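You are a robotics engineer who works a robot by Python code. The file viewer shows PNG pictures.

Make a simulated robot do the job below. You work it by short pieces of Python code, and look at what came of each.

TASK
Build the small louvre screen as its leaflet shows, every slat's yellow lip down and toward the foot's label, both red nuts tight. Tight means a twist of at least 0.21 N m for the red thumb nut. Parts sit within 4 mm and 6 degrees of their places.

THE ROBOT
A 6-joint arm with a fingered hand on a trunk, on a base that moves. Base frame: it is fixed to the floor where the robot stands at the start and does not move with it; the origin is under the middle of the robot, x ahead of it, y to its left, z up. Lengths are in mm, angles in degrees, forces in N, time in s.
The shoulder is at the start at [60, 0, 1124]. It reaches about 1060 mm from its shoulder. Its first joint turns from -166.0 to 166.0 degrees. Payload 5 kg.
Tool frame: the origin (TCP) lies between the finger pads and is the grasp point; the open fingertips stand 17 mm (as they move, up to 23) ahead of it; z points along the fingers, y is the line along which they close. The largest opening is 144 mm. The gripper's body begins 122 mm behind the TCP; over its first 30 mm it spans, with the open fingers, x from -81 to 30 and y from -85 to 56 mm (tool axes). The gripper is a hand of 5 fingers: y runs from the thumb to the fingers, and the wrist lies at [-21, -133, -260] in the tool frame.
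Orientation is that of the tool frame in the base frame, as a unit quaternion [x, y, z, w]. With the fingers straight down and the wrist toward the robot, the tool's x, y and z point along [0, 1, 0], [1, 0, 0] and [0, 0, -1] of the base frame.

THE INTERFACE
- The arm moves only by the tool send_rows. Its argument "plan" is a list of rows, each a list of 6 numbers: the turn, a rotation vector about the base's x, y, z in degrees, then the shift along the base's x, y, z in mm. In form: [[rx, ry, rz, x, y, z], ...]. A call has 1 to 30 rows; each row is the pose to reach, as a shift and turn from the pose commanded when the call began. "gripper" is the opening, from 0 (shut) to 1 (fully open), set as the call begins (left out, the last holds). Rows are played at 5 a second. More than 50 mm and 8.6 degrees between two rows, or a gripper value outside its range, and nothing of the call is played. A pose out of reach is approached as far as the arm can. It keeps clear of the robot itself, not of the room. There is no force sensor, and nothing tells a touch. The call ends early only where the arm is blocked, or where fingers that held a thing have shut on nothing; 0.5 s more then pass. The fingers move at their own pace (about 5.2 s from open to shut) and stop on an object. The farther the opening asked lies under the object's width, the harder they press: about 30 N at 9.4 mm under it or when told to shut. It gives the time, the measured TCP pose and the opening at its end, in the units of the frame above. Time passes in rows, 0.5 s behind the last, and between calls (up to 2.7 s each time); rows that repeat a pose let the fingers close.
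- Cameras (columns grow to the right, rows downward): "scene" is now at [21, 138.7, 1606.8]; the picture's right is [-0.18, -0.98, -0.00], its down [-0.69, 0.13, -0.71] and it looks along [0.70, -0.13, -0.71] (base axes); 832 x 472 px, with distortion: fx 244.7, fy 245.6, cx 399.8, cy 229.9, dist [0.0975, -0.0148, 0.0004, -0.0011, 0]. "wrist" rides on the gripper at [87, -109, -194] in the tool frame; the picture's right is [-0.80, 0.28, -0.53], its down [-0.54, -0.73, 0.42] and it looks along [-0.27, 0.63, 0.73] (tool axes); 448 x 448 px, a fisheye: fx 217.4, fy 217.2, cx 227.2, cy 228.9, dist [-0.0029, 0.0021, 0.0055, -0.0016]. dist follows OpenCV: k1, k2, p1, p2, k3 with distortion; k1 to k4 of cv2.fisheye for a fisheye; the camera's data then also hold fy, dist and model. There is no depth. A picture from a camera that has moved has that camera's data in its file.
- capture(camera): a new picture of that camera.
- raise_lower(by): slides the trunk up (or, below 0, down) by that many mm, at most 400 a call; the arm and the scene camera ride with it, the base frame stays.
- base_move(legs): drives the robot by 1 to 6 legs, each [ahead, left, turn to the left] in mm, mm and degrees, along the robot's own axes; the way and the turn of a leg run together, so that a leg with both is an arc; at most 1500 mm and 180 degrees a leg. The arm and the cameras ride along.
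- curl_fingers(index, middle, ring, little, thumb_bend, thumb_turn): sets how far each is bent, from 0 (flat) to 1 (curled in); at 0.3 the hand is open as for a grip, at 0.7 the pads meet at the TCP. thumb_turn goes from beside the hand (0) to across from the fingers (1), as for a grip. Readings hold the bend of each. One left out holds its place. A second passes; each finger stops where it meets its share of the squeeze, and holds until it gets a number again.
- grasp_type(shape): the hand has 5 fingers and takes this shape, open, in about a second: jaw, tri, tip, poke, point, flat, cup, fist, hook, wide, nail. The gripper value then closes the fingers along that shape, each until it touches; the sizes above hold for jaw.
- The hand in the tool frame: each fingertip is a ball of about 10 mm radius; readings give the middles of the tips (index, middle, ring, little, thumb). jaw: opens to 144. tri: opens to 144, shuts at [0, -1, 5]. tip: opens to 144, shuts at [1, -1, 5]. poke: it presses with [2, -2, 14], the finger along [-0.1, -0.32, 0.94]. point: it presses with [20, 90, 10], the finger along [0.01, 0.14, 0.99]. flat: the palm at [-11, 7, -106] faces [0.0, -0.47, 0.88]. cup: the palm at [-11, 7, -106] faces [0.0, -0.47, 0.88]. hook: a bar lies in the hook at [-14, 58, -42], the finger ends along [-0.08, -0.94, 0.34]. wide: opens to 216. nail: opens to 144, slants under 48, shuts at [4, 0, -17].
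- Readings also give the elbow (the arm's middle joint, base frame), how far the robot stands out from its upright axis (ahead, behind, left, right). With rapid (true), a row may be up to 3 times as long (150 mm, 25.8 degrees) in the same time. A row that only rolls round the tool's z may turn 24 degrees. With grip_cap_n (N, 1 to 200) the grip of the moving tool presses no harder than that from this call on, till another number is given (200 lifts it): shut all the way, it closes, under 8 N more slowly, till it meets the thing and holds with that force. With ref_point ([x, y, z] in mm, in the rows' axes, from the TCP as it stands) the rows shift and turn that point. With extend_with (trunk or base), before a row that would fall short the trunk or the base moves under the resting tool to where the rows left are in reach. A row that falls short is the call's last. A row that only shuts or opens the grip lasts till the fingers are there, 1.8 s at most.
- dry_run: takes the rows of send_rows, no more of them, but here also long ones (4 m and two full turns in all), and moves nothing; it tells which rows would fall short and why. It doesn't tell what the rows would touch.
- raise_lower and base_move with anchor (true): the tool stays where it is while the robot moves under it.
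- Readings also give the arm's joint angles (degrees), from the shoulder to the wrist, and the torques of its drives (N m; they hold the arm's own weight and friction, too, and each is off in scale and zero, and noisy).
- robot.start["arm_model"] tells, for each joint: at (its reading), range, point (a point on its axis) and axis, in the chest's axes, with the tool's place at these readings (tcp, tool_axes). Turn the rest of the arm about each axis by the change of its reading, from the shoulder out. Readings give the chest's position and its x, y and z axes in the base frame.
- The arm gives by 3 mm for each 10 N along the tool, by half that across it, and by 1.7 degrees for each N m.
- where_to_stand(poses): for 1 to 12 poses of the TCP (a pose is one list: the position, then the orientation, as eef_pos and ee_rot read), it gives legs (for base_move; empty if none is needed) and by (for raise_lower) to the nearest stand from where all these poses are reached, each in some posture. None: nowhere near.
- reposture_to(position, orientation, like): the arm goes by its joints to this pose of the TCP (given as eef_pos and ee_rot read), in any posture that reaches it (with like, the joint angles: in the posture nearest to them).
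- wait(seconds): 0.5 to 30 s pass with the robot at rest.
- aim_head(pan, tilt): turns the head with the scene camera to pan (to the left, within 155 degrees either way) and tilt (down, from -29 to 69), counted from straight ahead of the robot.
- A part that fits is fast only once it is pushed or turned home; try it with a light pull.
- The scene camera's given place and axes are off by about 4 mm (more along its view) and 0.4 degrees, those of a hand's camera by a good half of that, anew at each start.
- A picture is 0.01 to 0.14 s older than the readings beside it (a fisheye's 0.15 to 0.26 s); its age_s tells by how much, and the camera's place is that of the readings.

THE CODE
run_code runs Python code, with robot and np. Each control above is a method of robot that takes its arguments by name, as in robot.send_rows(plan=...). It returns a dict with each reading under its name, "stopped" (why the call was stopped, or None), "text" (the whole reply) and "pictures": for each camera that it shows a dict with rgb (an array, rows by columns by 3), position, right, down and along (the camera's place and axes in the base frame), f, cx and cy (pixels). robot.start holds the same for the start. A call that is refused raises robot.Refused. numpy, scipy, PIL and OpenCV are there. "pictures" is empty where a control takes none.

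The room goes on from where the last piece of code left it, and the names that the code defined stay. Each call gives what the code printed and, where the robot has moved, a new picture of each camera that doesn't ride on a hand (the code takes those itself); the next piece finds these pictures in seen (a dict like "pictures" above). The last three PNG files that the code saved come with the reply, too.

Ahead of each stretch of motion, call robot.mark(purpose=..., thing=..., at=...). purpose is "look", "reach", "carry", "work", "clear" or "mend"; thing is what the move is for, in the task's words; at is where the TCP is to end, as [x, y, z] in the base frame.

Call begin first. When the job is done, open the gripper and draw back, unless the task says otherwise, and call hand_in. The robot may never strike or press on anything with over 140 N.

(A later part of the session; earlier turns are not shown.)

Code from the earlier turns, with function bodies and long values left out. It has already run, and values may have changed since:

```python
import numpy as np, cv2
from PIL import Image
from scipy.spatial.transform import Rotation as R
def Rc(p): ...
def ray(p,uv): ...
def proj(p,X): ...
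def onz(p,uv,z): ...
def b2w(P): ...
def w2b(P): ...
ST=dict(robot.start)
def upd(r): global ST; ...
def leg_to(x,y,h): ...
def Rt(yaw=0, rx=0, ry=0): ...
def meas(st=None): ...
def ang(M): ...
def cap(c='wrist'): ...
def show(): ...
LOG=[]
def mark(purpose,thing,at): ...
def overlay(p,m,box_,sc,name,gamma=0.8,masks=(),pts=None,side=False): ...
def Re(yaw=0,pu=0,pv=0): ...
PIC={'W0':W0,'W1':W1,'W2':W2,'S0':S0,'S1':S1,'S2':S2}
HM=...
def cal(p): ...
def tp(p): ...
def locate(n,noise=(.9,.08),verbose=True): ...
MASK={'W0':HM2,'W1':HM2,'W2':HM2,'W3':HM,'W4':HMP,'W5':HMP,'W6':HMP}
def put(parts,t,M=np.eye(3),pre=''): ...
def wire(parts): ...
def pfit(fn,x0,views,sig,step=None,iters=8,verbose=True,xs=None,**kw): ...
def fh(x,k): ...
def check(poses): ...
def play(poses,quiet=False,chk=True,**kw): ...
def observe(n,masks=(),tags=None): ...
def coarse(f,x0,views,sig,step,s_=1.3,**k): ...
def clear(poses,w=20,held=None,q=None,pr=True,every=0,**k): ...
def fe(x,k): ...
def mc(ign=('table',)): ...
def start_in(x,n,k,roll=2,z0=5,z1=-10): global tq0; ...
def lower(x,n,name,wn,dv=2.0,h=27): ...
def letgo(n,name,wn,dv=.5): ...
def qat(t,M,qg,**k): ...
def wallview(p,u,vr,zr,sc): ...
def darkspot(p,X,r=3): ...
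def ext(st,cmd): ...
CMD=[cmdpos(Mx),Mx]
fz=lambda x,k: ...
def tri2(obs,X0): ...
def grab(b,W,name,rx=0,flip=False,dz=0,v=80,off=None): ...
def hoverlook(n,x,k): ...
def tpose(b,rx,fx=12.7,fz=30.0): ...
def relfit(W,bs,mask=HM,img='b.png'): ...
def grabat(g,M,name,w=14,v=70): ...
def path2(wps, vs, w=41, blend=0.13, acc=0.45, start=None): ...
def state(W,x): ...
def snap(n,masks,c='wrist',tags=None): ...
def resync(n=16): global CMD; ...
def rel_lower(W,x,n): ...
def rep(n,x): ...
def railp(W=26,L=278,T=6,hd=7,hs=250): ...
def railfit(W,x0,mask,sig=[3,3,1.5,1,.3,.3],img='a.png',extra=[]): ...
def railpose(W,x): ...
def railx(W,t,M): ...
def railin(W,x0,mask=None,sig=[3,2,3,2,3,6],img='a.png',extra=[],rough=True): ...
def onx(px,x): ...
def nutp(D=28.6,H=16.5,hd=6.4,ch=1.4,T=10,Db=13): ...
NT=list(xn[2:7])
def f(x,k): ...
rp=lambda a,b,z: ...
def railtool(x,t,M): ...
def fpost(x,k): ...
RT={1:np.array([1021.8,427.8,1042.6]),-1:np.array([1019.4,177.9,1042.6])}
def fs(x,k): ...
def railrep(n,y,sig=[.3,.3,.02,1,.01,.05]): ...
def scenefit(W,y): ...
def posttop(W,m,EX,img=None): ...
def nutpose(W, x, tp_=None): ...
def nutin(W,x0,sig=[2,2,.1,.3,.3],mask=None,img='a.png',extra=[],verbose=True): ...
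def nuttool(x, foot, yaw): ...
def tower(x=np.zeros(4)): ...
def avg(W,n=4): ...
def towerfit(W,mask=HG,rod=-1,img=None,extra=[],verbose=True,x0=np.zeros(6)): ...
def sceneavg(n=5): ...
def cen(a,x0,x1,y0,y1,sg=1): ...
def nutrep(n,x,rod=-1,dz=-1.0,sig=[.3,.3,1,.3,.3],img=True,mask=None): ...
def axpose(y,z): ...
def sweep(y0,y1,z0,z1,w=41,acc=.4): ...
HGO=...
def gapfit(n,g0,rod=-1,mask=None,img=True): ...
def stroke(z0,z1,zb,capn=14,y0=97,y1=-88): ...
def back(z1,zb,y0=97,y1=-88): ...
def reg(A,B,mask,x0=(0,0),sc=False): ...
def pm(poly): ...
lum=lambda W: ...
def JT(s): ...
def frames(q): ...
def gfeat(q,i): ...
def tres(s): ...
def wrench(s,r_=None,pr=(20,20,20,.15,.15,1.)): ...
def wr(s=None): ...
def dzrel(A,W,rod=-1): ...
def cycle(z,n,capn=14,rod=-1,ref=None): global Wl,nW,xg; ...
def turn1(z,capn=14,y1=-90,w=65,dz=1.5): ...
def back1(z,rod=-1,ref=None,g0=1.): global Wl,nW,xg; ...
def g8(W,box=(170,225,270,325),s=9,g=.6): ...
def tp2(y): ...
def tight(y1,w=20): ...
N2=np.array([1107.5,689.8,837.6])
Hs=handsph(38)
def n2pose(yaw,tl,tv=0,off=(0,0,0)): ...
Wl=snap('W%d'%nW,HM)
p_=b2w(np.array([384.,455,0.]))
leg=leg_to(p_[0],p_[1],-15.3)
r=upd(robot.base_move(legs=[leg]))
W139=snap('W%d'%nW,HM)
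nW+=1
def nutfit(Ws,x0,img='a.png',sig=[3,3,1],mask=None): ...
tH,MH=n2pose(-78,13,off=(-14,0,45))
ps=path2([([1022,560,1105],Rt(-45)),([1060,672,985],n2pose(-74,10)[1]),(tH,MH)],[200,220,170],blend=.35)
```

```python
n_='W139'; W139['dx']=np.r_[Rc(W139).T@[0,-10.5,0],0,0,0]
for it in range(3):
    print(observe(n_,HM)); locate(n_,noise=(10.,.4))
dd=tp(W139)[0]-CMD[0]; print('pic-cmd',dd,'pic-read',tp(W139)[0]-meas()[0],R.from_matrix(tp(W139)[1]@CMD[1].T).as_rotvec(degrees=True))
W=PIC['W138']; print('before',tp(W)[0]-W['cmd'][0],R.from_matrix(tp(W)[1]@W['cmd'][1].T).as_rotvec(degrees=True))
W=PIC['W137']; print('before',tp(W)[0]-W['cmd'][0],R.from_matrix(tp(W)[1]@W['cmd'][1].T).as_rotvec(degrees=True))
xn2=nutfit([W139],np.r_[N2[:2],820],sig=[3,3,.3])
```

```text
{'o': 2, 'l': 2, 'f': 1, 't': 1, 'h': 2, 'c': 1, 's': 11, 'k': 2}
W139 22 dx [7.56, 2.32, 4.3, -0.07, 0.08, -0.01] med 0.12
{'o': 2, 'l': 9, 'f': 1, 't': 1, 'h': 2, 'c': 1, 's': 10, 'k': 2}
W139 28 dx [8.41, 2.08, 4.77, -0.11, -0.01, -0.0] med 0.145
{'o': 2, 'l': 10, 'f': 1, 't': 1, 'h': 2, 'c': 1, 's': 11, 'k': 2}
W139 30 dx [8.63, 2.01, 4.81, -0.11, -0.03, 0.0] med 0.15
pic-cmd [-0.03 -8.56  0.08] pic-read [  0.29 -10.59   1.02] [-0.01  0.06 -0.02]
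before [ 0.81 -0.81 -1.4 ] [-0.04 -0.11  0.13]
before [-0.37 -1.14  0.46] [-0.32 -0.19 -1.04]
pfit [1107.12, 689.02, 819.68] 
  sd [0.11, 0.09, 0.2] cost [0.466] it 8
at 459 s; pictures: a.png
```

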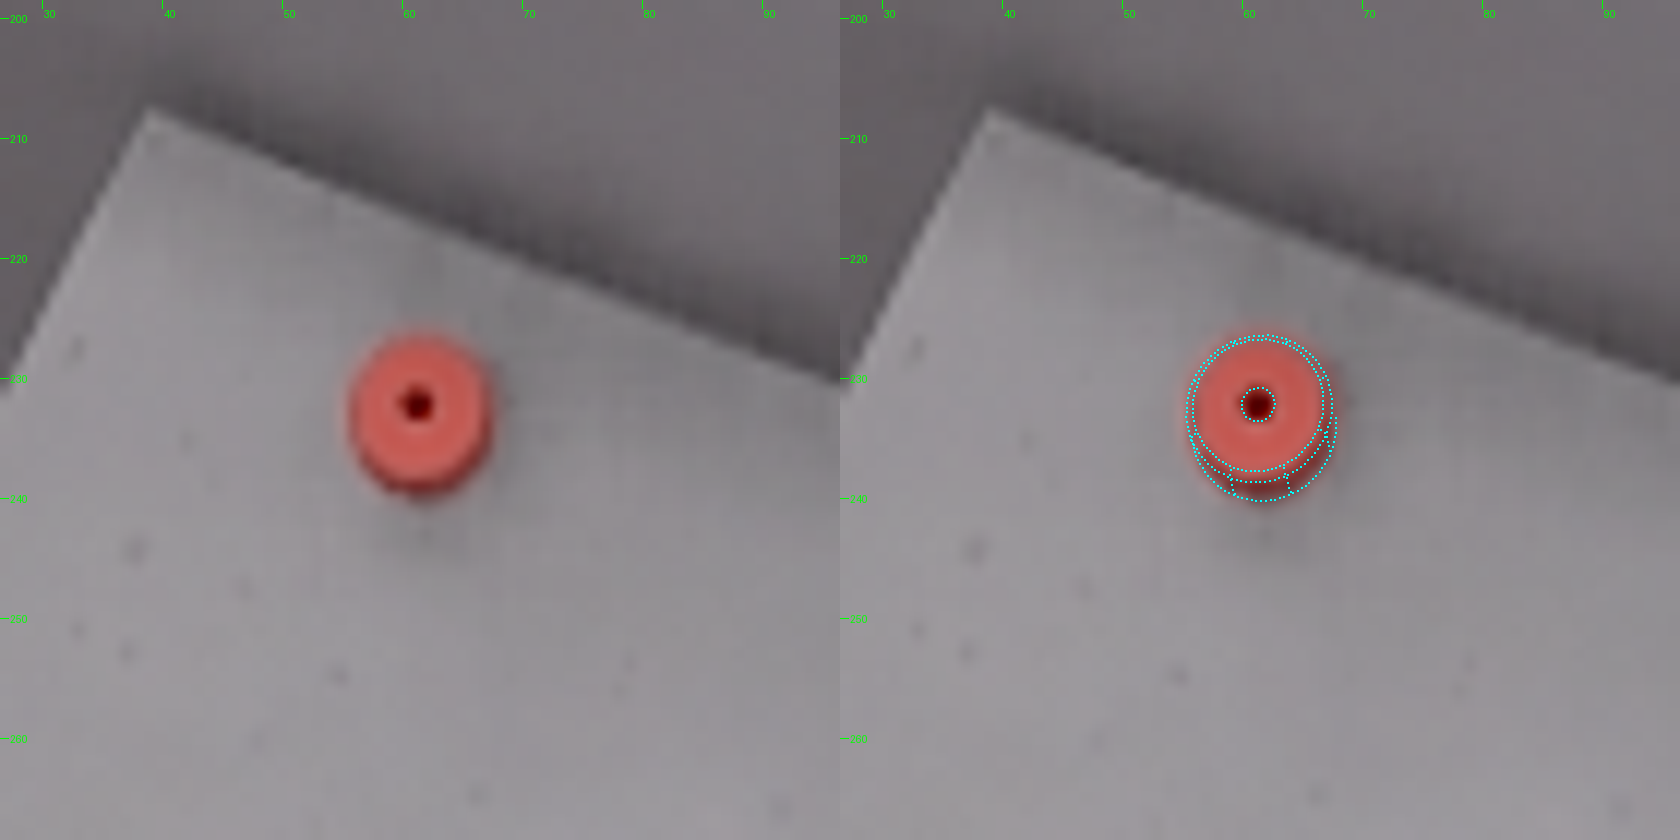

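```python
for k in range(4):
    W=cap(); a=reg(lum(W139),lum(W),pm([(50,220),(75,220),(75,245),(50,245)])); print(W.get('age_s'),W['position'],a)
print(PIC['W137'].get('age_s'),PIC['W138'].get('age_s'))
S=cap('scene'); print(S.get('age_s'),S['position']); S['rgb']=np.mean([cap('scene')['rgb'] for i in range(4)],0).round().astype(np.uint8)
PIC['S40']=S; MASK['S40']=[]
print([k for k in PIC if k[0]=='S'], [ (k,PIC[k].get('dx',np.zeros(6)).round(1)) for k in PIC if k[0]=='S'][-5:])
for it in range(2):
    print(observe('S40',[])); locate('S40',noise=(10.,.1))
print(Rc(S)@S['dx'][:3])
print(robot.dry_run(plan=[[0,0,0,0,0,0]])['text'])
```

```text
0.21 [ 934.6   569.29 1302.6 ] (array([ 0.01, -0.  ]), np.float64(0.448272316516048))
0.21 [ 934.6   569.29 1302.6 ] (array([-0.01,  0.01]), np.float64(0.4646211724857468))
0.21 [ 934.6   569.29 1302.6 ] (array([ 0., -0.]), np.float64(0.45946060807373984))
0.21 [ 934.6   569.29 1302.6 ] (array([-0.  , -0.01]), np.float64(0.46326293830901405))
0.225 0.22
0.031 [ 386.35  583.48 1596.5 ]
['S0', 'S1', 'S2', 'S3', 'S4', 'S5', 'S6', 'S7', 'S8', 'S10', 'S11', 'S12', 'S13', 'S14', 'S15', 'S16', 'S40'] [('S13', array([-1.3,  0.6, -0.1,  0. ,  0.1,  0. ])), ('S14', array([0., 0., 0., 0., 0., 0.])), ('S15', array([0., 0., 0., 0., 0., 0.])), ('S16', array([0., 0., 0., 0., 0., 0.])), ('S40', array([0., 0., 0., 0., 0., 0.]))]
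{'l': 38, 'k': 1}
S40 39 dx [0.01, -0.34, -0.43, -0.03, 0.02, -0.02] med 0.029
{'l': 38, 'k': 1}
S40 39 dx [0.04, -0.31, -0.45, -0.03, 0.02, -0.02] med 0.03
[-0.05 -0.02  0.55]
every row is in reach
fingertips at the last pose, as now bent (base frame): [[1132.0, 171.0, 1104.0], [1119.0, 150.0, 1104.0], [1073.0, 150.0, 1189.0], [1063.0, 138.0, 1198.0], [1074.0, 189.0, 1106.0]]
at 459 s; pictures: scene
```

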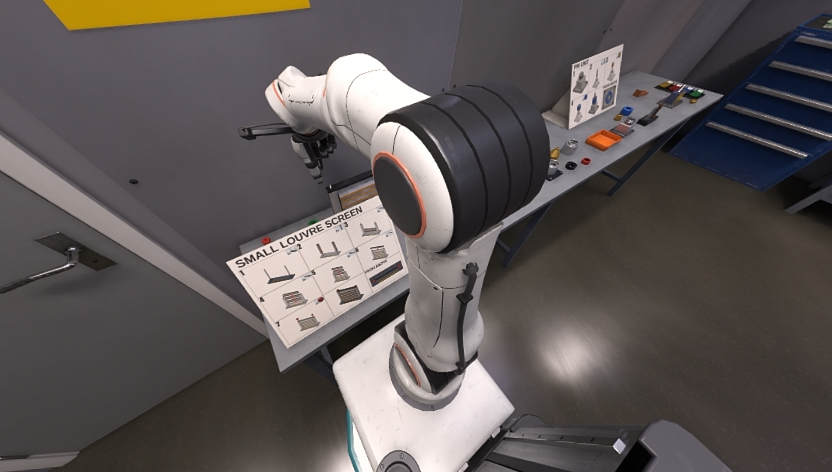

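```python
N2=np.array([1107.2,689.3,837.5])
tH,MH=n2pose(-78,13,off=(-12,0,40))
ps=path2([([1022,560,1105],Rt(-45)),([1060,672,985],n2pose(-74,10)[1]),(tH,MH)],[180,190,140],w=36,blend=.35,acc=.6); ps+=[ps[-1]]
clear(ps,38)
mark('reach','second red nut',n2pose(-78,13)[0])
play(ps); wr(); c_=[CMD[0].copy(),CMD[1].copy()]; resync(); print('cmd drift',CMD[0]-c_[0]); CMD[1]=c_[1]
print(ext(ST,CMD),ST['robot x, y, heading'])
W140=snap('W%d'%nW,HM); nW+=1; avg(W140,3); print('pic-cmd',tp(W140)[0]-CMD[0],R.from_matrix(tp(W140)[1]@CMD[1].T).as_rotvec(degrees=True))
Image.fromarray(g8(W140,(0,0,448,448),2,.8)).save('b.png')
xn2=nutfit([W140],np.r_[N2[:2],819.8],sig=[3,3,.2])
```

```text
17 rows;  clear {('hand', 'wall'): (16, 15)} 
  qmin [-32.62   0.6   77.07 -67.97  40.71  19.31] qmax [ -0.97  48.33 109.93 -29.28  82.46 115.35] qend [-32.62  48.33  77.07 -67.97  79.46 115.35] maxstep [ 4.83  5.45  3.62  7.9   7.37 11.47]
t 462.5 pos [1094.64  691.06  878.  ] ang [-78.68, -2.93, 12.96] cmd [1094.57  691.96  879.54] [-78.3, -2.68, 12.73] w 39.0 stop None
  q [-33.0, 48.9, 0.0, 76.5, -68.4, 80.1, 115.8] tq [1.73, -36.18, 0.55, -14.47, -2.47, 0.05, -0.28] chest z 1123.8
  tips [[12.9, 29.1, 5.4], [-12.7, 29.2, 6.3], [-34.4, -10.6, -79.5], [-50.9, -12.5, -88.0], [-1.4, -30.1, 4.2]] [0.59, 0.59, 0.95, 0.96, 0.59, 1.0]
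   F [0.1 0.1 0.3] M [ 0.02 -0.07 -0.04] res [ 0.2  1.  -1.7  0.1  0.4 -0.3]
CMD [1094.71  691.53  879.67] [-78.68, -2.93, 12.96] meas [1094.64  691.06  878.  ]
cmd drift [ 0.14 -0.43  0.13]
(np.float64(1129.3), np.float64(1138.5), np.float64(1051.9)) [488.5, 349.7, -15.6]
{'k': 1}
W140 1 dx [0.94, 0.5, 0.22, -0.04, 0.09, -0.06] med 0.019
pic-cmd [-1.59  0.   -1.62] [-0.18 -0.08 -0.37]
pfit [1107.35, 690.97, 819.75] 
  sd [0.14, 0.17, 0.19] cost [0.081] it 4
at 463 s; pictures: scene, b.png, a.png
```

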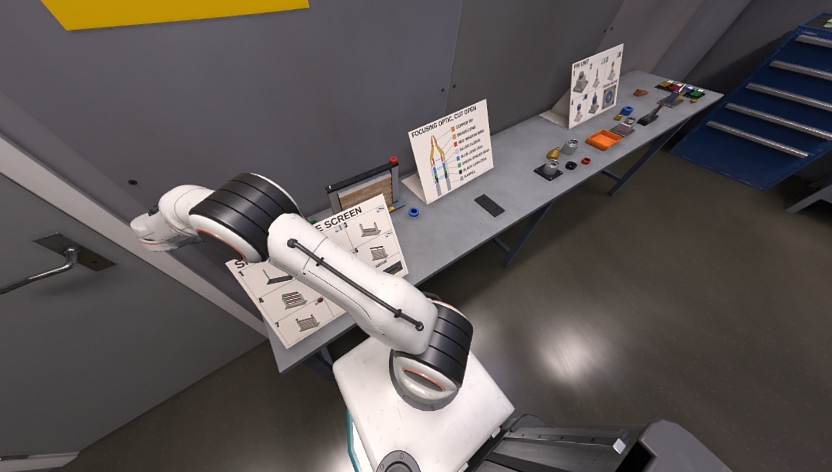

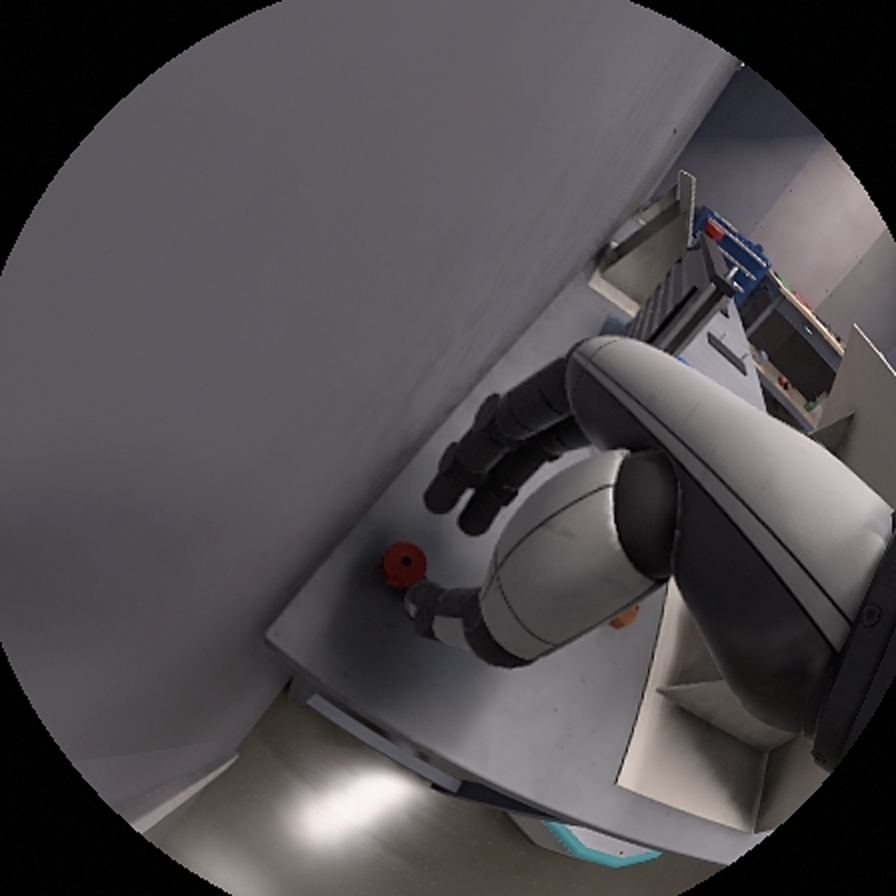

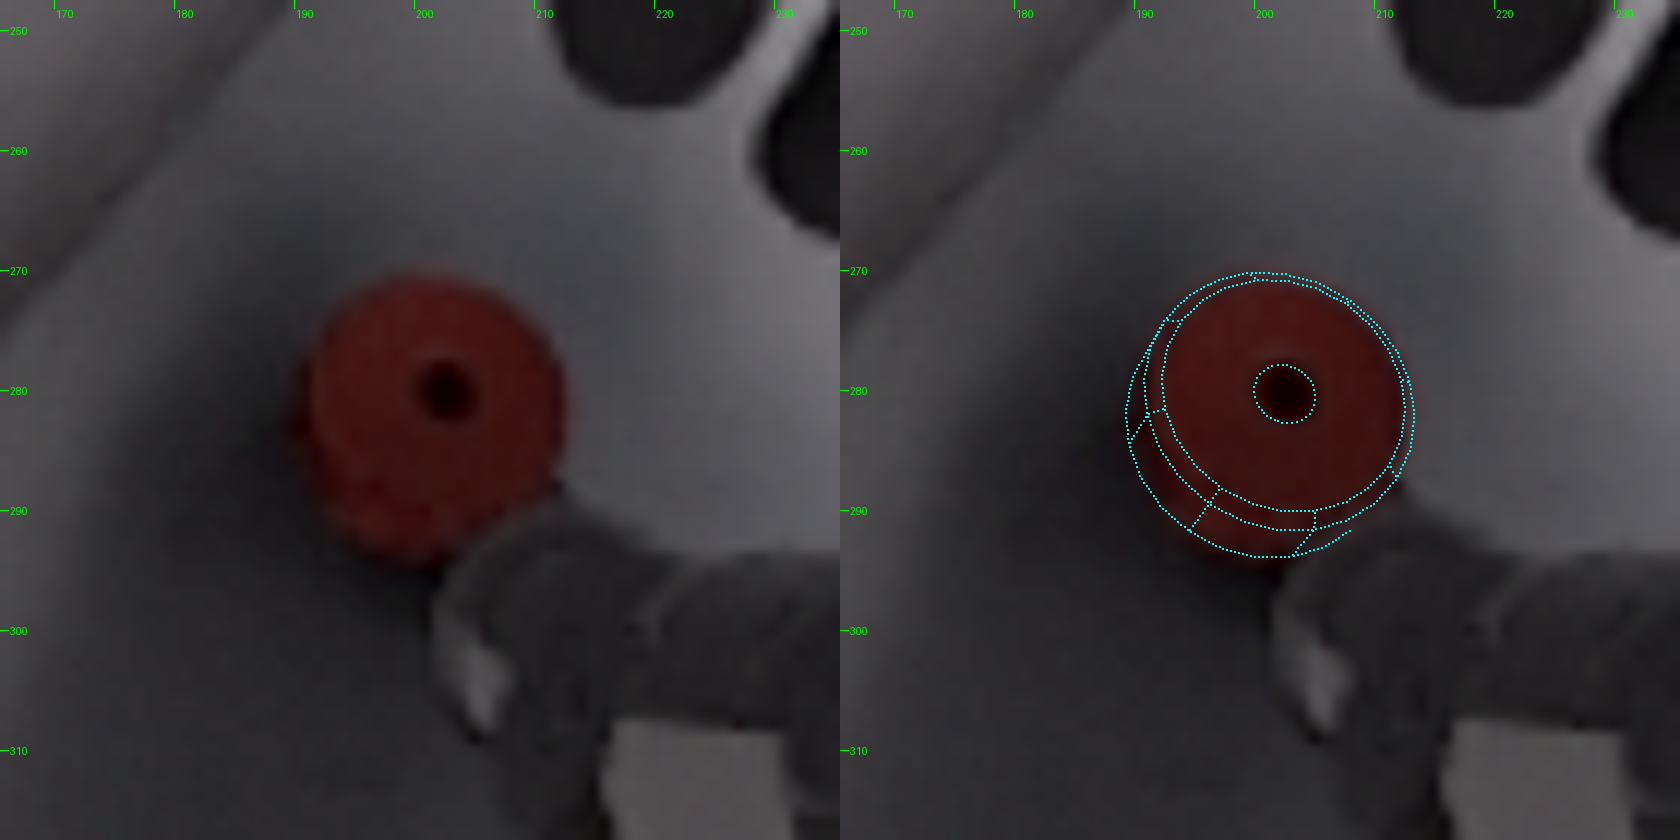

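```python
S=cap('scene'); 
def onu(c,uv,u): d=ray(c,uv); return c['position']+d*(u-c['position'][0])/d[0]
Image.fromarray(cv2.resize(S['rgb'][120:400,0:400],None,fx=4,fy=4,interpolation=cv2.INTER_CUBIC)).save('b.png')
for uv in((132,182),(0,166),(100,232),(240,322)): print(uv,onu(cal(S),uv,1154))
t,M=tp(W140); ca=cal(W140); im=g8(W140,(180,215,280,330),9,.5)
for F in np.array([[12.7,29.2,5.7],[-12.7,29.2,5.7],[-.3,-30.3,4.2]]):
    for dz_,col in((0,(0,255,0)),(3.5,(255,255,0))):
        X=t+M@(F+[0,0,dz_]); uv=proj(ca,X); r_=9.5/np.linalg.norm(X-ca['position'])*217.4
        cv2.circle(im,(int((uv[0]+.5-180)*9),int((uv[1]+.5-215)*9)),int(r_*9),col,1)
Image.fromarray(im).save('a.png')
for s,c in LOG:
    if c[0][2]<846 and s['shape']=='tri' and s['time_s']>290: print(s['time_s'],c[0].round(1),meas(s)[0][2],np.round(ang(c[1])),s['width'],wrench(s)[0][:3].round(1))
```

```text
(132, 182) [1154.    846.   1150.43]
(0, 166) [1154.    971.26 1247.67]
(100, 232) [1154.    978.23 1046.53]
(240, 322) [1154.    989.36  333.29]
328.0 [ 787.1 -357.5  839.3] 838.3 [0. 0. 0.] 38.7 [ 0.9 -0.5 -0.2]
329.9 [ 787.1 -357.5  839.3] 838.5 [0. 0. 0.] 20.2 [-0.3  0.1  0.1]
at 463 s; pictures: b.png, a.png
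```

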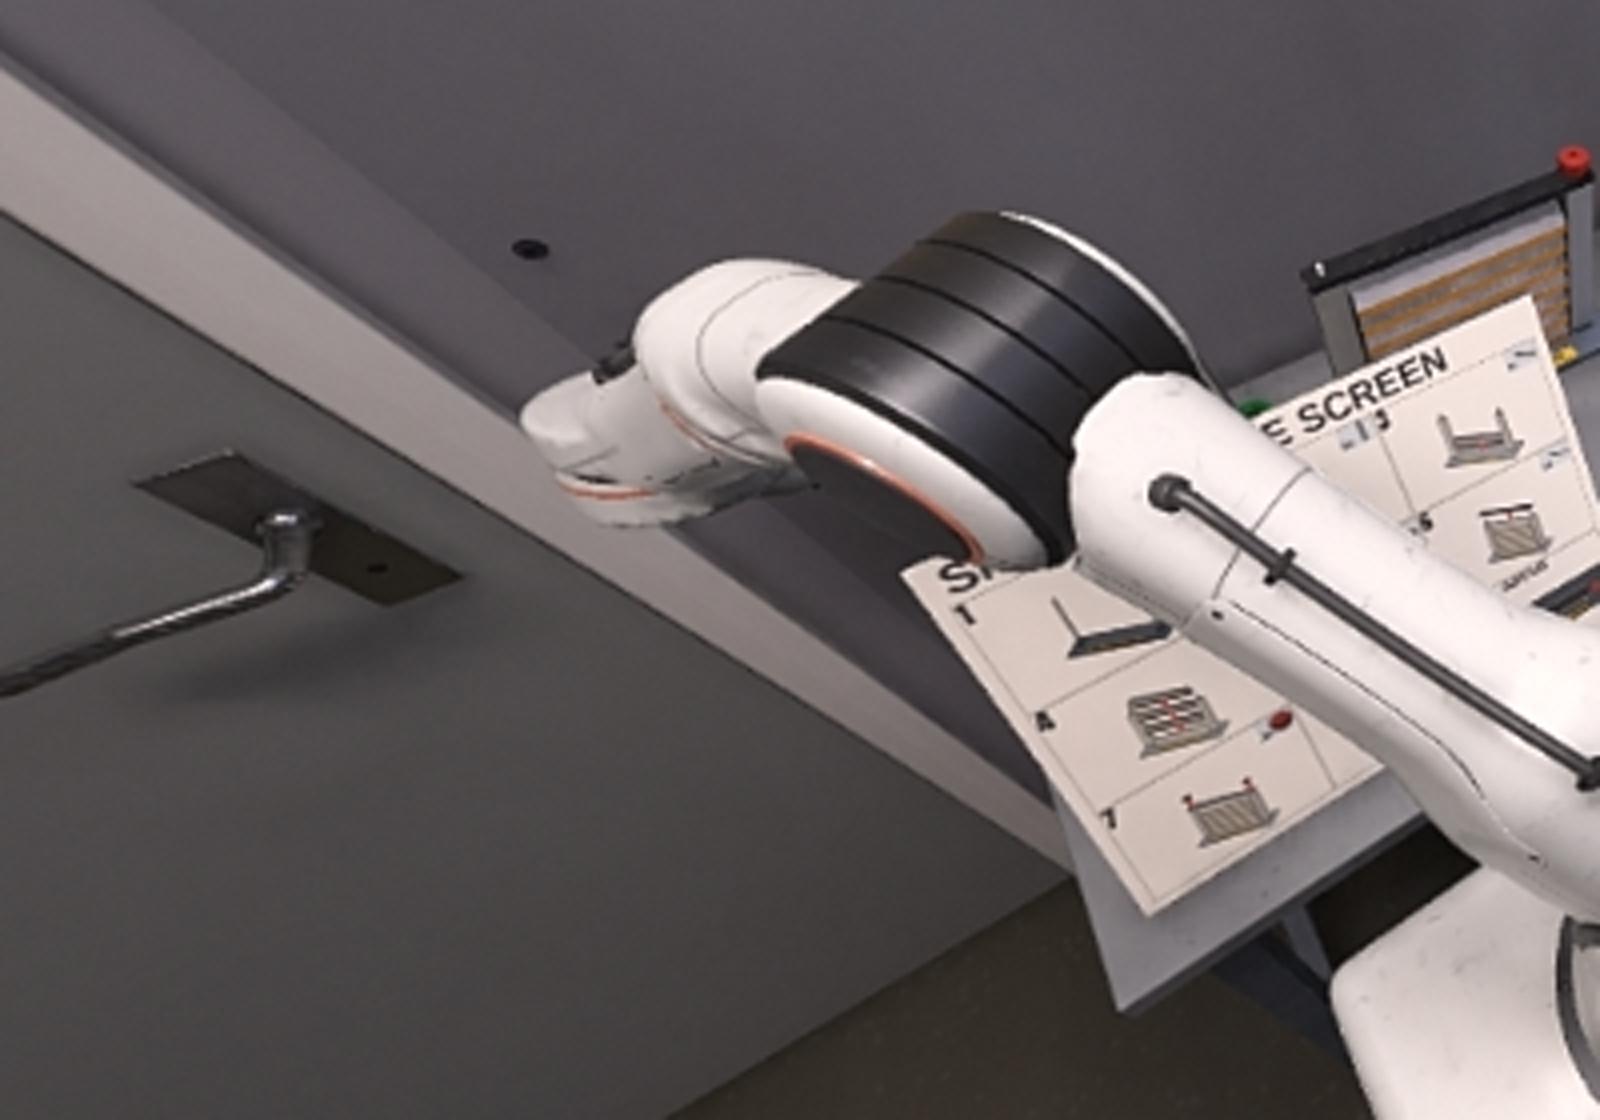

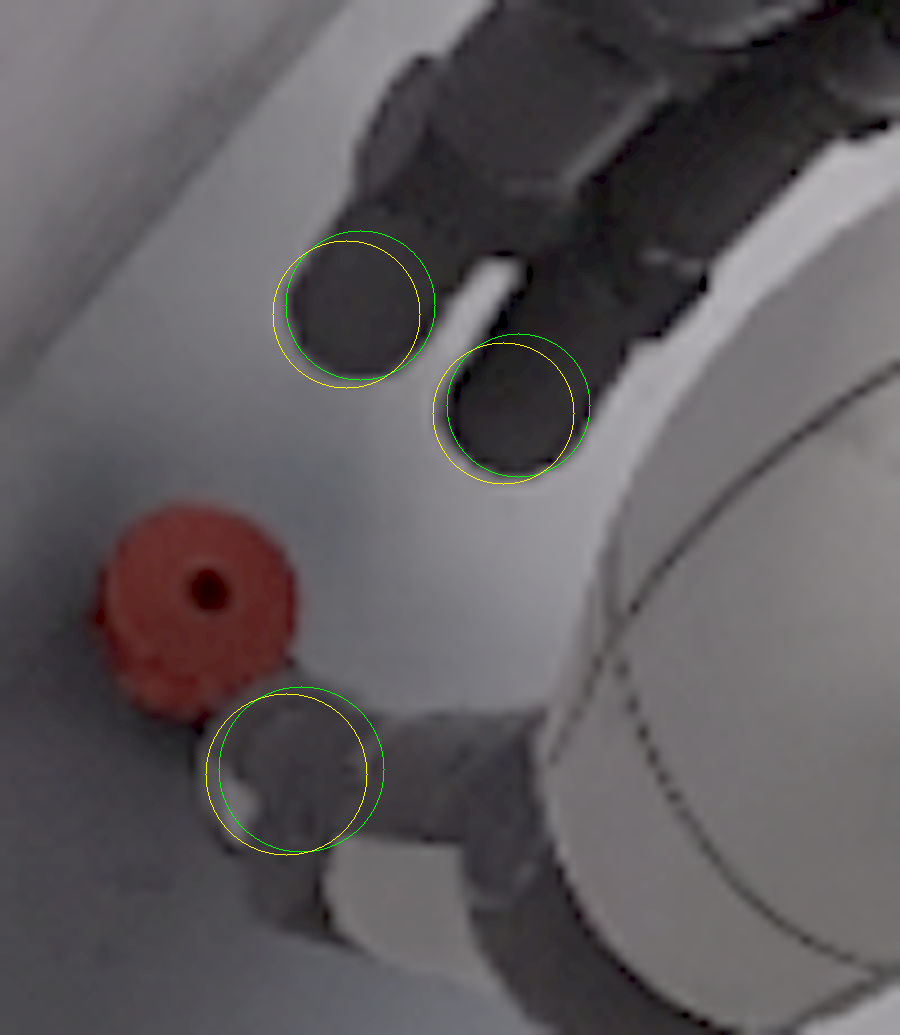

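```python
MG=Rt(-78,2,12); tG=np.r_[N2[:2],0]-MG@np.array([-1.0,2.2,5.5]); tG[2]=839.0
print(tG,(np.array([[12.5,17,5.5],[-12.5,22.5,5.3],[0,-19,7]])@MG.T+tG))
S_=Hs[:,:3]@MG.T+tG; e=S_[:,0]+Hs[:,3]; cm=Hs[:,0]>45; print('extent fingers',e[~cm].max(),'camera',e[cm].max())
S_=Hs[:,:3]@MH.T+meas()[0]; e=S_[:,0]+Hs[:,3]; print('now fingers',e[~cm].max(),'camera',e[cm].max())
tC=tG+[1.0,1.0,.7]
ps=path2([(tC+[-2,0,17],MG),(tC,MG)],[45,30],blend=.2,acc=.4); ps+=[ps[-1]]
clear(ps,38)
mark('reach','second red nut',tC)
play(ps); wr(); print(ext(ST,CMD))
W141=snap('W%d'%nW,HM); nW+=1; avg(W141,3); print('pic-cmd',tp(W141)[0]-CMD[0])
xn2=nutfit([W141],np.r_[N2[:2],819.8],sig=[3,3,1]); t,M=tp(W141); print('nut top in tool',M.T@(xn2+[0,0,NT[1]]-t),'mid',M.T@(xn2+[0,0,NT[1]-5]-t))
```

```text
[1106.62  691.23  839.  ] [[1123.21  677.48  835.63]
 [1100.36  667.18  830.44]
 [1104.05  710.34  832.82]]
extent fingers 1142.452592042161 camera 1146.1422186312836
now fingers 1129.0891181644113 camera 1128.4337364441806
9 rows;  clear {('hand', 'wall'): (-3, 6), ('hand', 'table'): (1, 7)} 
  qmin [-32.57  48.66  74.64 -67.62  73.4  114.47] qmax [-30.43  52.13  76.65 -62.71  79.28 115.46] qend [-30.43  52.13  74.64 -62.74  73.4  115.46] maxstep [0.76 0.63 0.49 1.81 1.75 0.41]
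t 464.5 pos [1107.04  693.45  841.1 ] ang [-78.16, 1.72, 12.01] cmd [1107.62  692.23  839.7 ] [-78.0, 2.0, 12.0] w 39.4 stop None
  q [-30.7, 52.4, 0.0, 74.1, -63.1, 74.3, 115.3] tq [1.53, -34.71, 0.1, -15.16, -2.07, -0.1, -0.26] chest z 1123.9
  tips [[12.9, 29.1, 5.4], [-12.2, 29.5, 4.8], [-34.4, -10.6, -79.5], [-50.9, -12.5, -88.0], [-1.4, -30.1, 4.2]] [0.59, 0.6, 0.95, 0.96, 0.59, 1.0]
   F [ 1.1  0.7 -1.9] M [-0.07 -0.02 -0.15] res [ 0.5 -0.8  0.6  0.4 -0.3 -0. ]
(np.float64(1142.3), np.float64(1157.1), np.float64(1070.1))
{'s': 3, 'k': 1}
W141 4 dx [-0.48, -1.53, -0.6, -0.07, -0.17, -0.01] med 0.099
pic-cmd [1.   1.01 2.08]
pfit [1107.27, 689.36, 819.35] 
  sd [0.2, 0.38, 0.66] cost [0.065] it 9
nut top in tool [-3.06  3.68  4.18] mid [-4.1   3.85  9.07]
at 465 s; pictures: scene, a.png
```

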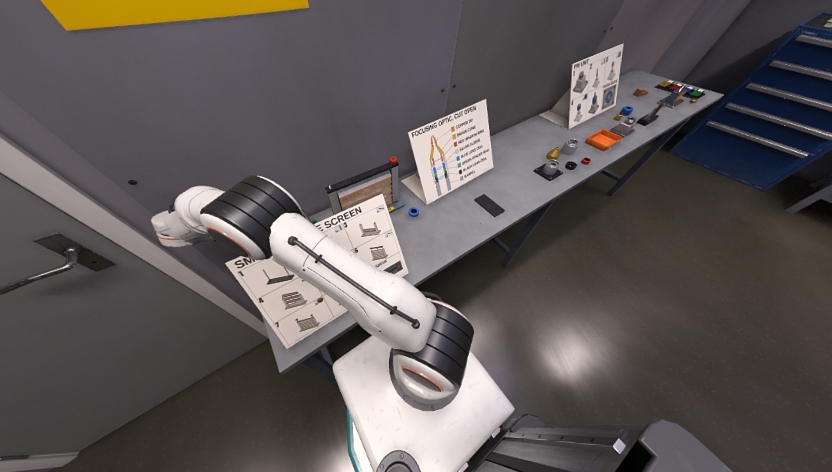

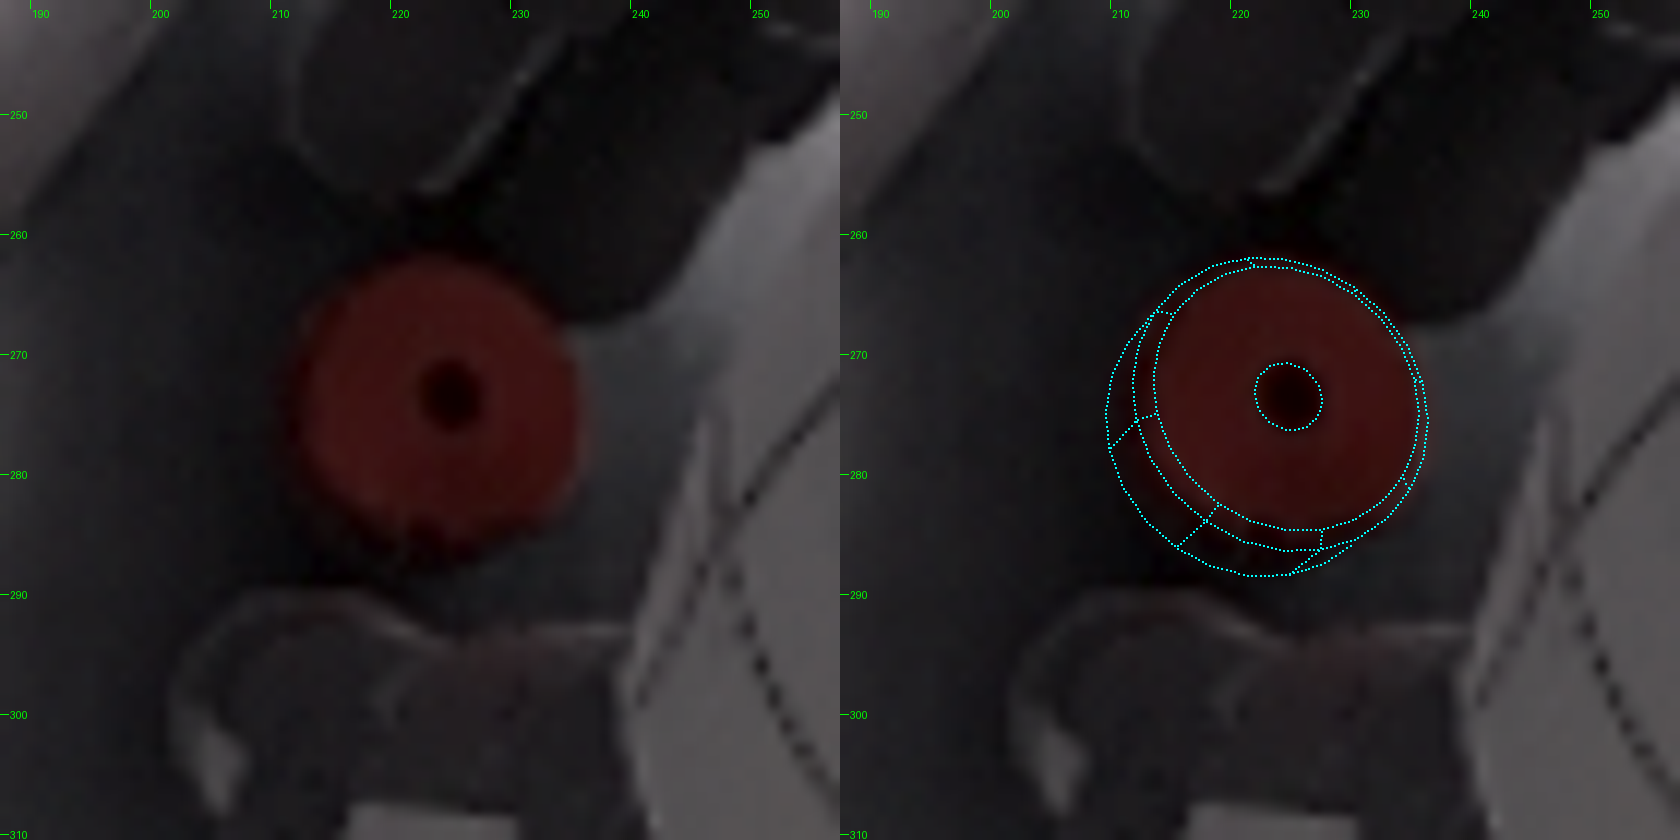

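```python
avg(W141,8)
Image.fromarray(np.hstack([g8(W140,(180,215,280,330),9,.45),g8(W141,(180,215,280,330),9,.45)])).save('a.png')
print(tres(ST),tres(LOG[-2][0]))
```

```text
[-0.28  1.43 -0.17  0.11 -0.13  0.12] [-0.08 -0.93  0.52 -0.06 -0.05  0.1 ]
at 465 s; pictures: a.png
```

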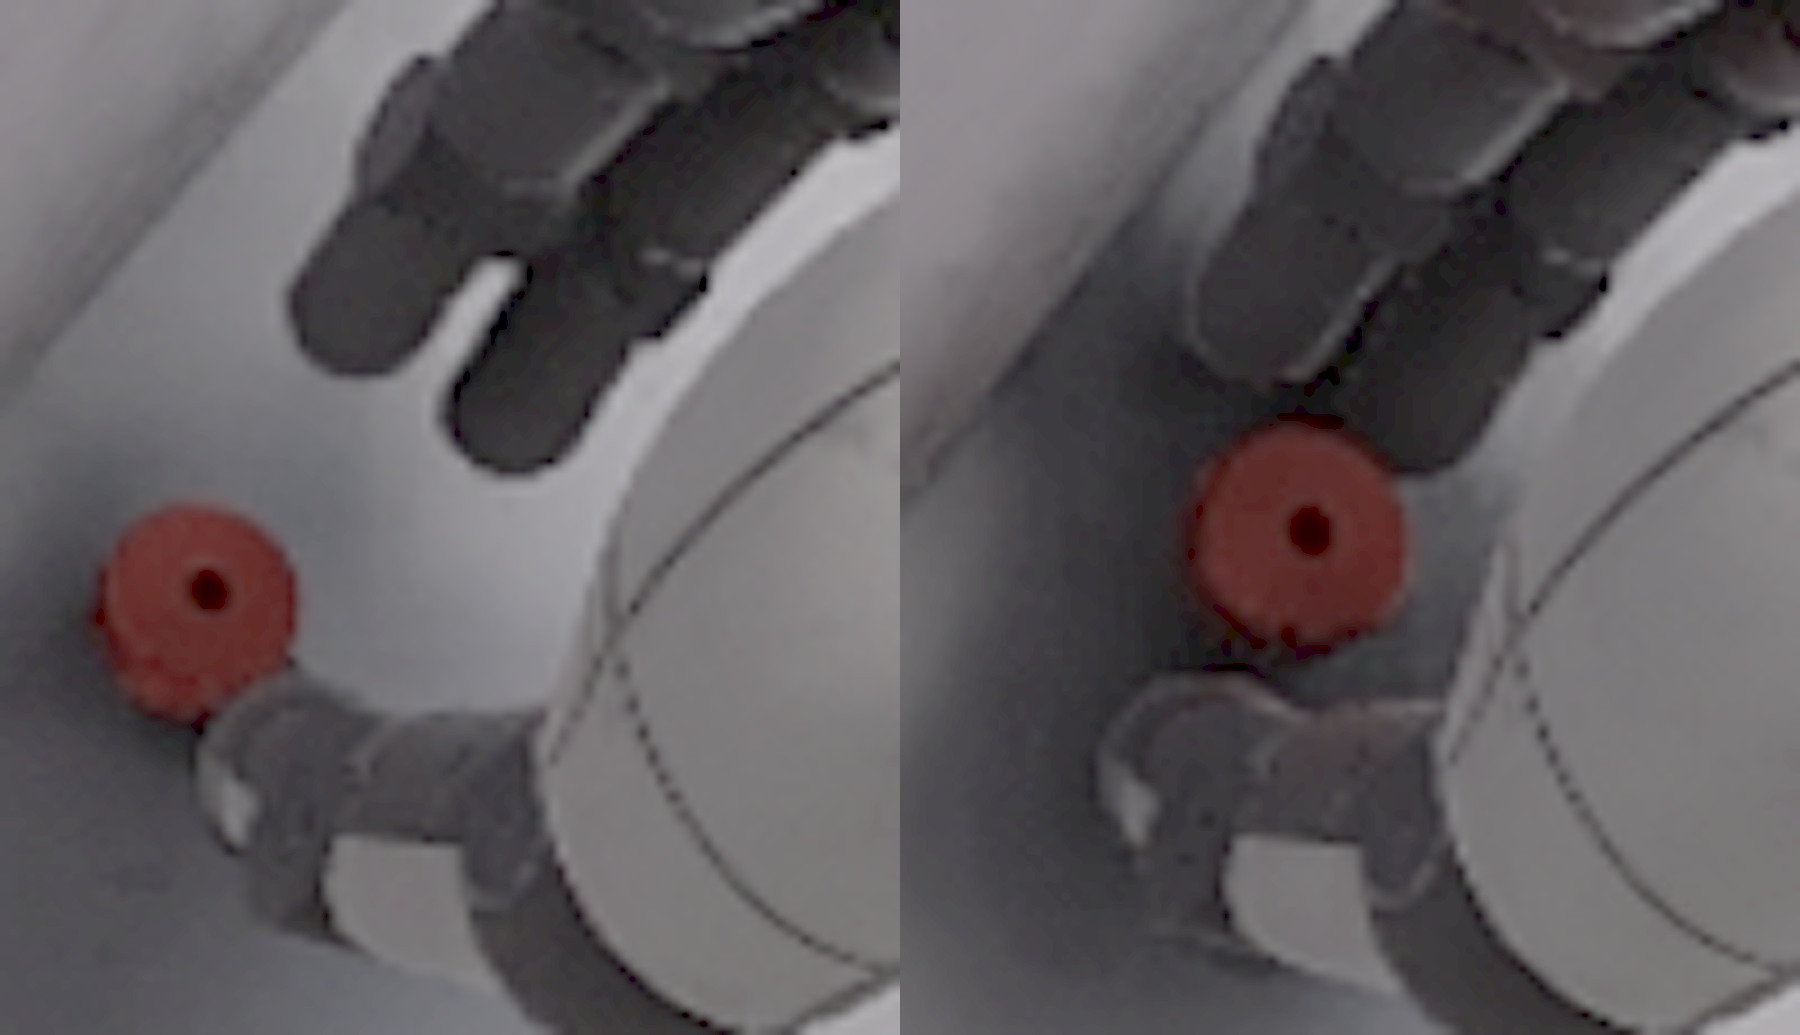

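```python
MG=Rt(-78,1.5,11); tC=tC+[-1.9,-1.2,-.3]
mark('reach','second red nut',tC)
play([(tC,MG)]*3,gripper=0,grip_cap_n=12); wr(); print(ext(ST,CMD))
W142=snap('W%d'%nW,HM); nW+=1; avg(W142,8)
xN2=nutin(W142,[-1.5,2.3,3.5,-1.5,-11],sig=[2,2,1,4,4])
```

```text
t 465.6 pos [1107.41  691.69  838.6 ] ang [-78.21, 1.35, 11.1] cmd [1105.72  691.03  839.4 ] [-78.0, 1.5, 11.0] w 21.5 stop None
  q [-30.6, 52.7, 0.0, 73.6, -63.0, 75.2, 114.0] tq [1.05, -34.35, 0.73, -14.69, -1.83, 0.05, -0.36] chest z 1123.8
  tips [[13.7, 17.8, 6.3], [-11.9, 20.2, 5.4], [-34.4, -10.6, -79.5], [-50.9, -12.5, -88.0], [0.0, -25.3, 4.9]] [0.66, 0.65, 0.95, 0.96, 0.63, 1.0]
   F [-0.1  1.  -2.1] M [-0.07 -0.01 -0.1 ] res [ 0.4 -0.9  0.7  0.4 -0.4 -0. ]
(np.float64(1140.4), np.float64(1158.6), np.float64(1071.3))
{'s': 2}
W142 2 dx [-0.29, -0.35, 0.32, 0.04, -0.02, 0.06] med 0.145
pfit [-1.15, 1.01, 4.43, -0.99, -9.63] 
  sd [0.33, 0.47, 0.71, 2.33, 2.16] cost [0.096] it 11
at 466 s; pictures: scene, a.png
```

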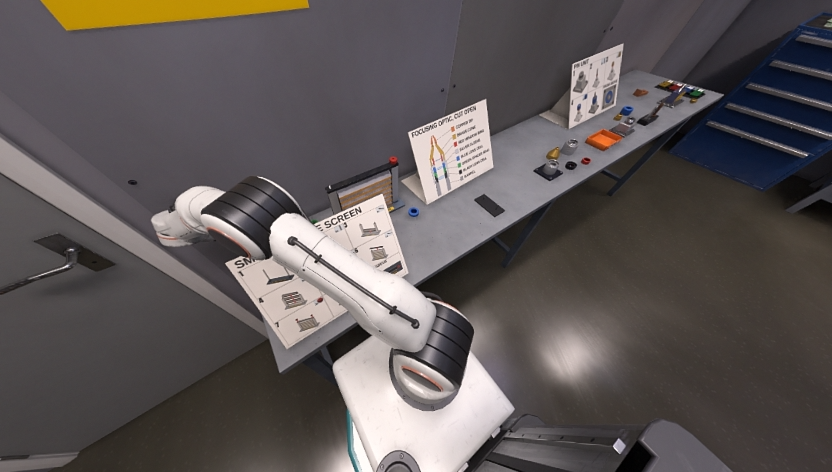

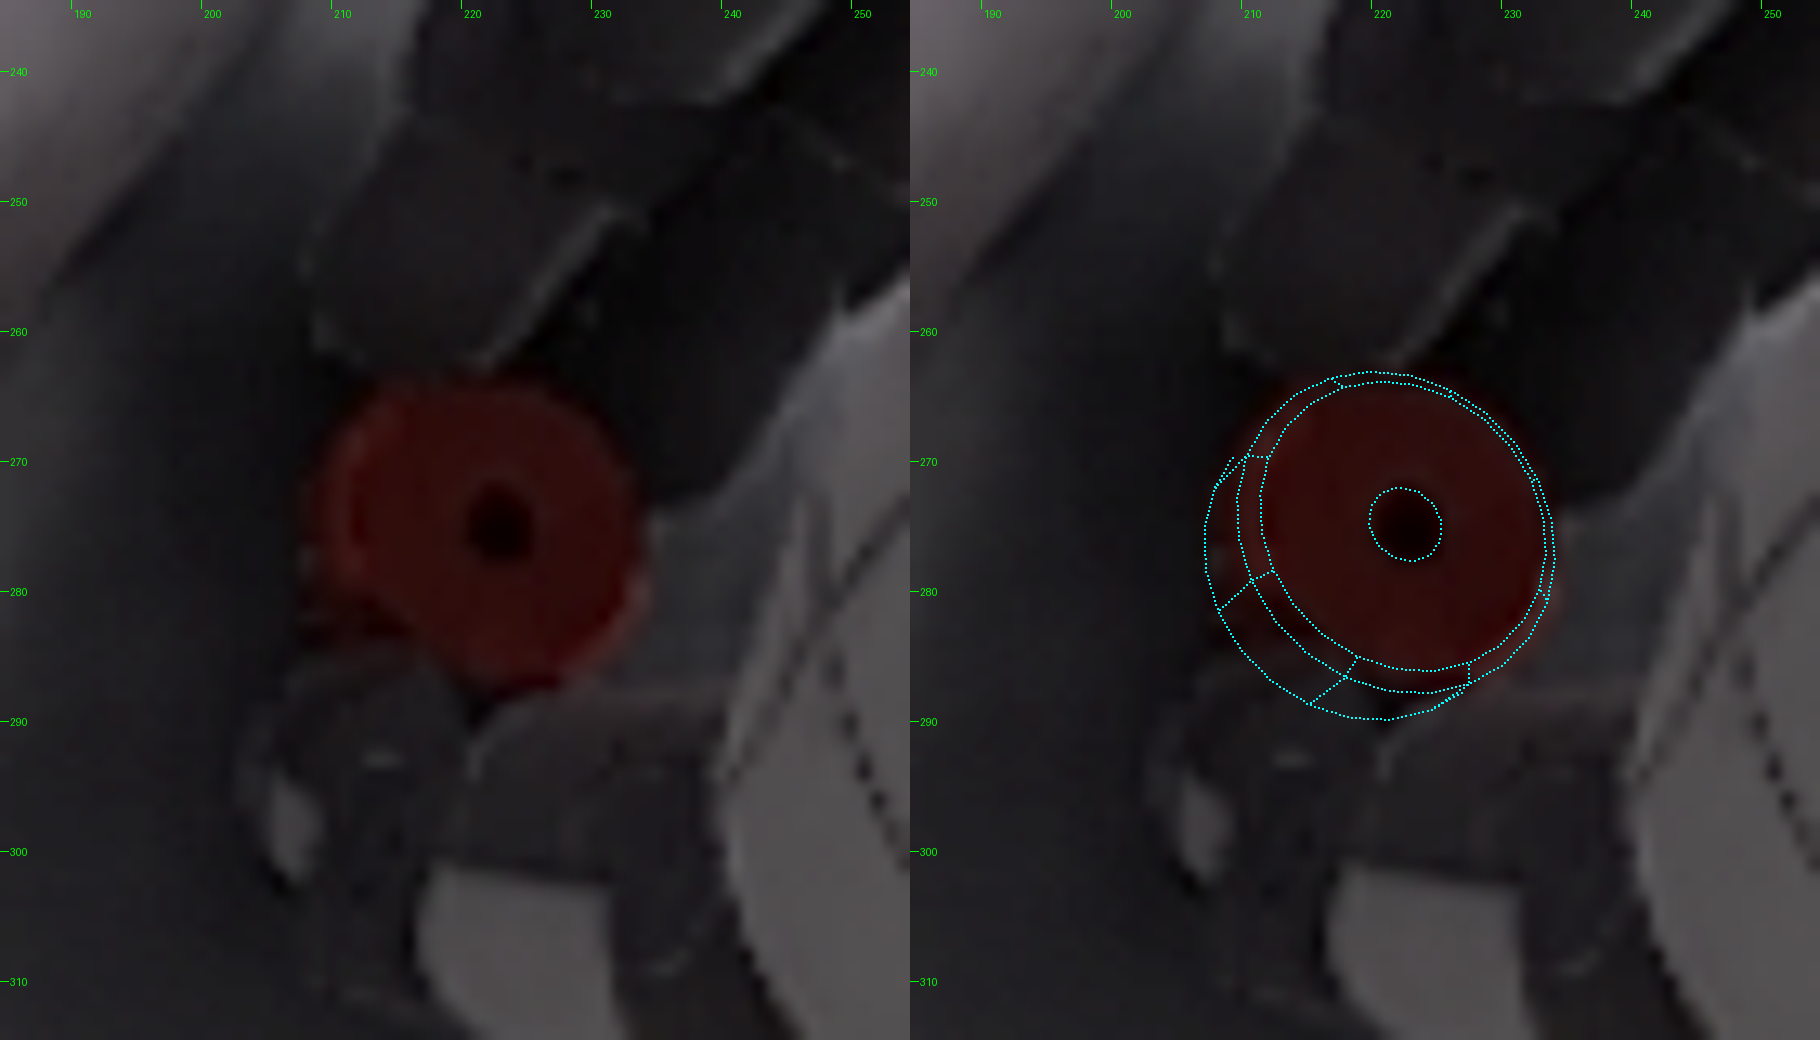

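```python
ps=[(tC,MG)]*3+path2([(tC+[-2,0,10],MG),(tC+[-8,0,24],MG)],[25,40],acc=.4)
mark('carry','second red nut',np.r_[RT[1][:2],1060])
play(ps+[ps[-1]]); wr()
W143=snap('W%d'%nW,HM); nW+=1; avg(W143,8)
xN2=nutin(W143,[-1.2,1.,4.4,-1.5,-11],sig=[2,2,1.5,5,5])
```

```text
t 467.7 pos [1095.9   690.99  864.2 ] ang [-78.19, 1.57, 10.98] cmd [1097.72  691.03  863.4 ] [-78.0, 1.5, 11.0] w 19.5 stop None
  q [-31.1, 49.1, 0.0, 76.3, -62.9, 76.2, 113.4] tq [1.63, -34.81, -0.04, -15.62, -2.23, 0.03, -0.3] chest z 1123.8
  tips [[13.7, 17.8, 6.3], [-13.2, 18.5, 5.5], [-36.0, -6.3, -93.0], [-52.7, -8.0, -100.1], [0.7, -22.5, 3.9]] [0.66, 0.65, 1.0, 1.0, 0.63, 1.0]
   F [ 0.4  0.3 -0.2] M [-0.07  0.   -0.1 ] res [ 0.4 -1.   0.9  0.3 -0.4  0. ]
{'s': 1, 'k': 1}
W143 2 dx [-1.86, -0.89, -0.48, 0.1, -0.22, 0.01] med 0.033
pfit [-1.49, 1.01, 3.56, -1.92, -5.96] 
  sd [0.37, 0.46, 0.7, 2.08, 1.64] cost [0.226] it 11
at 468 s; pictures: scene, a.png
```

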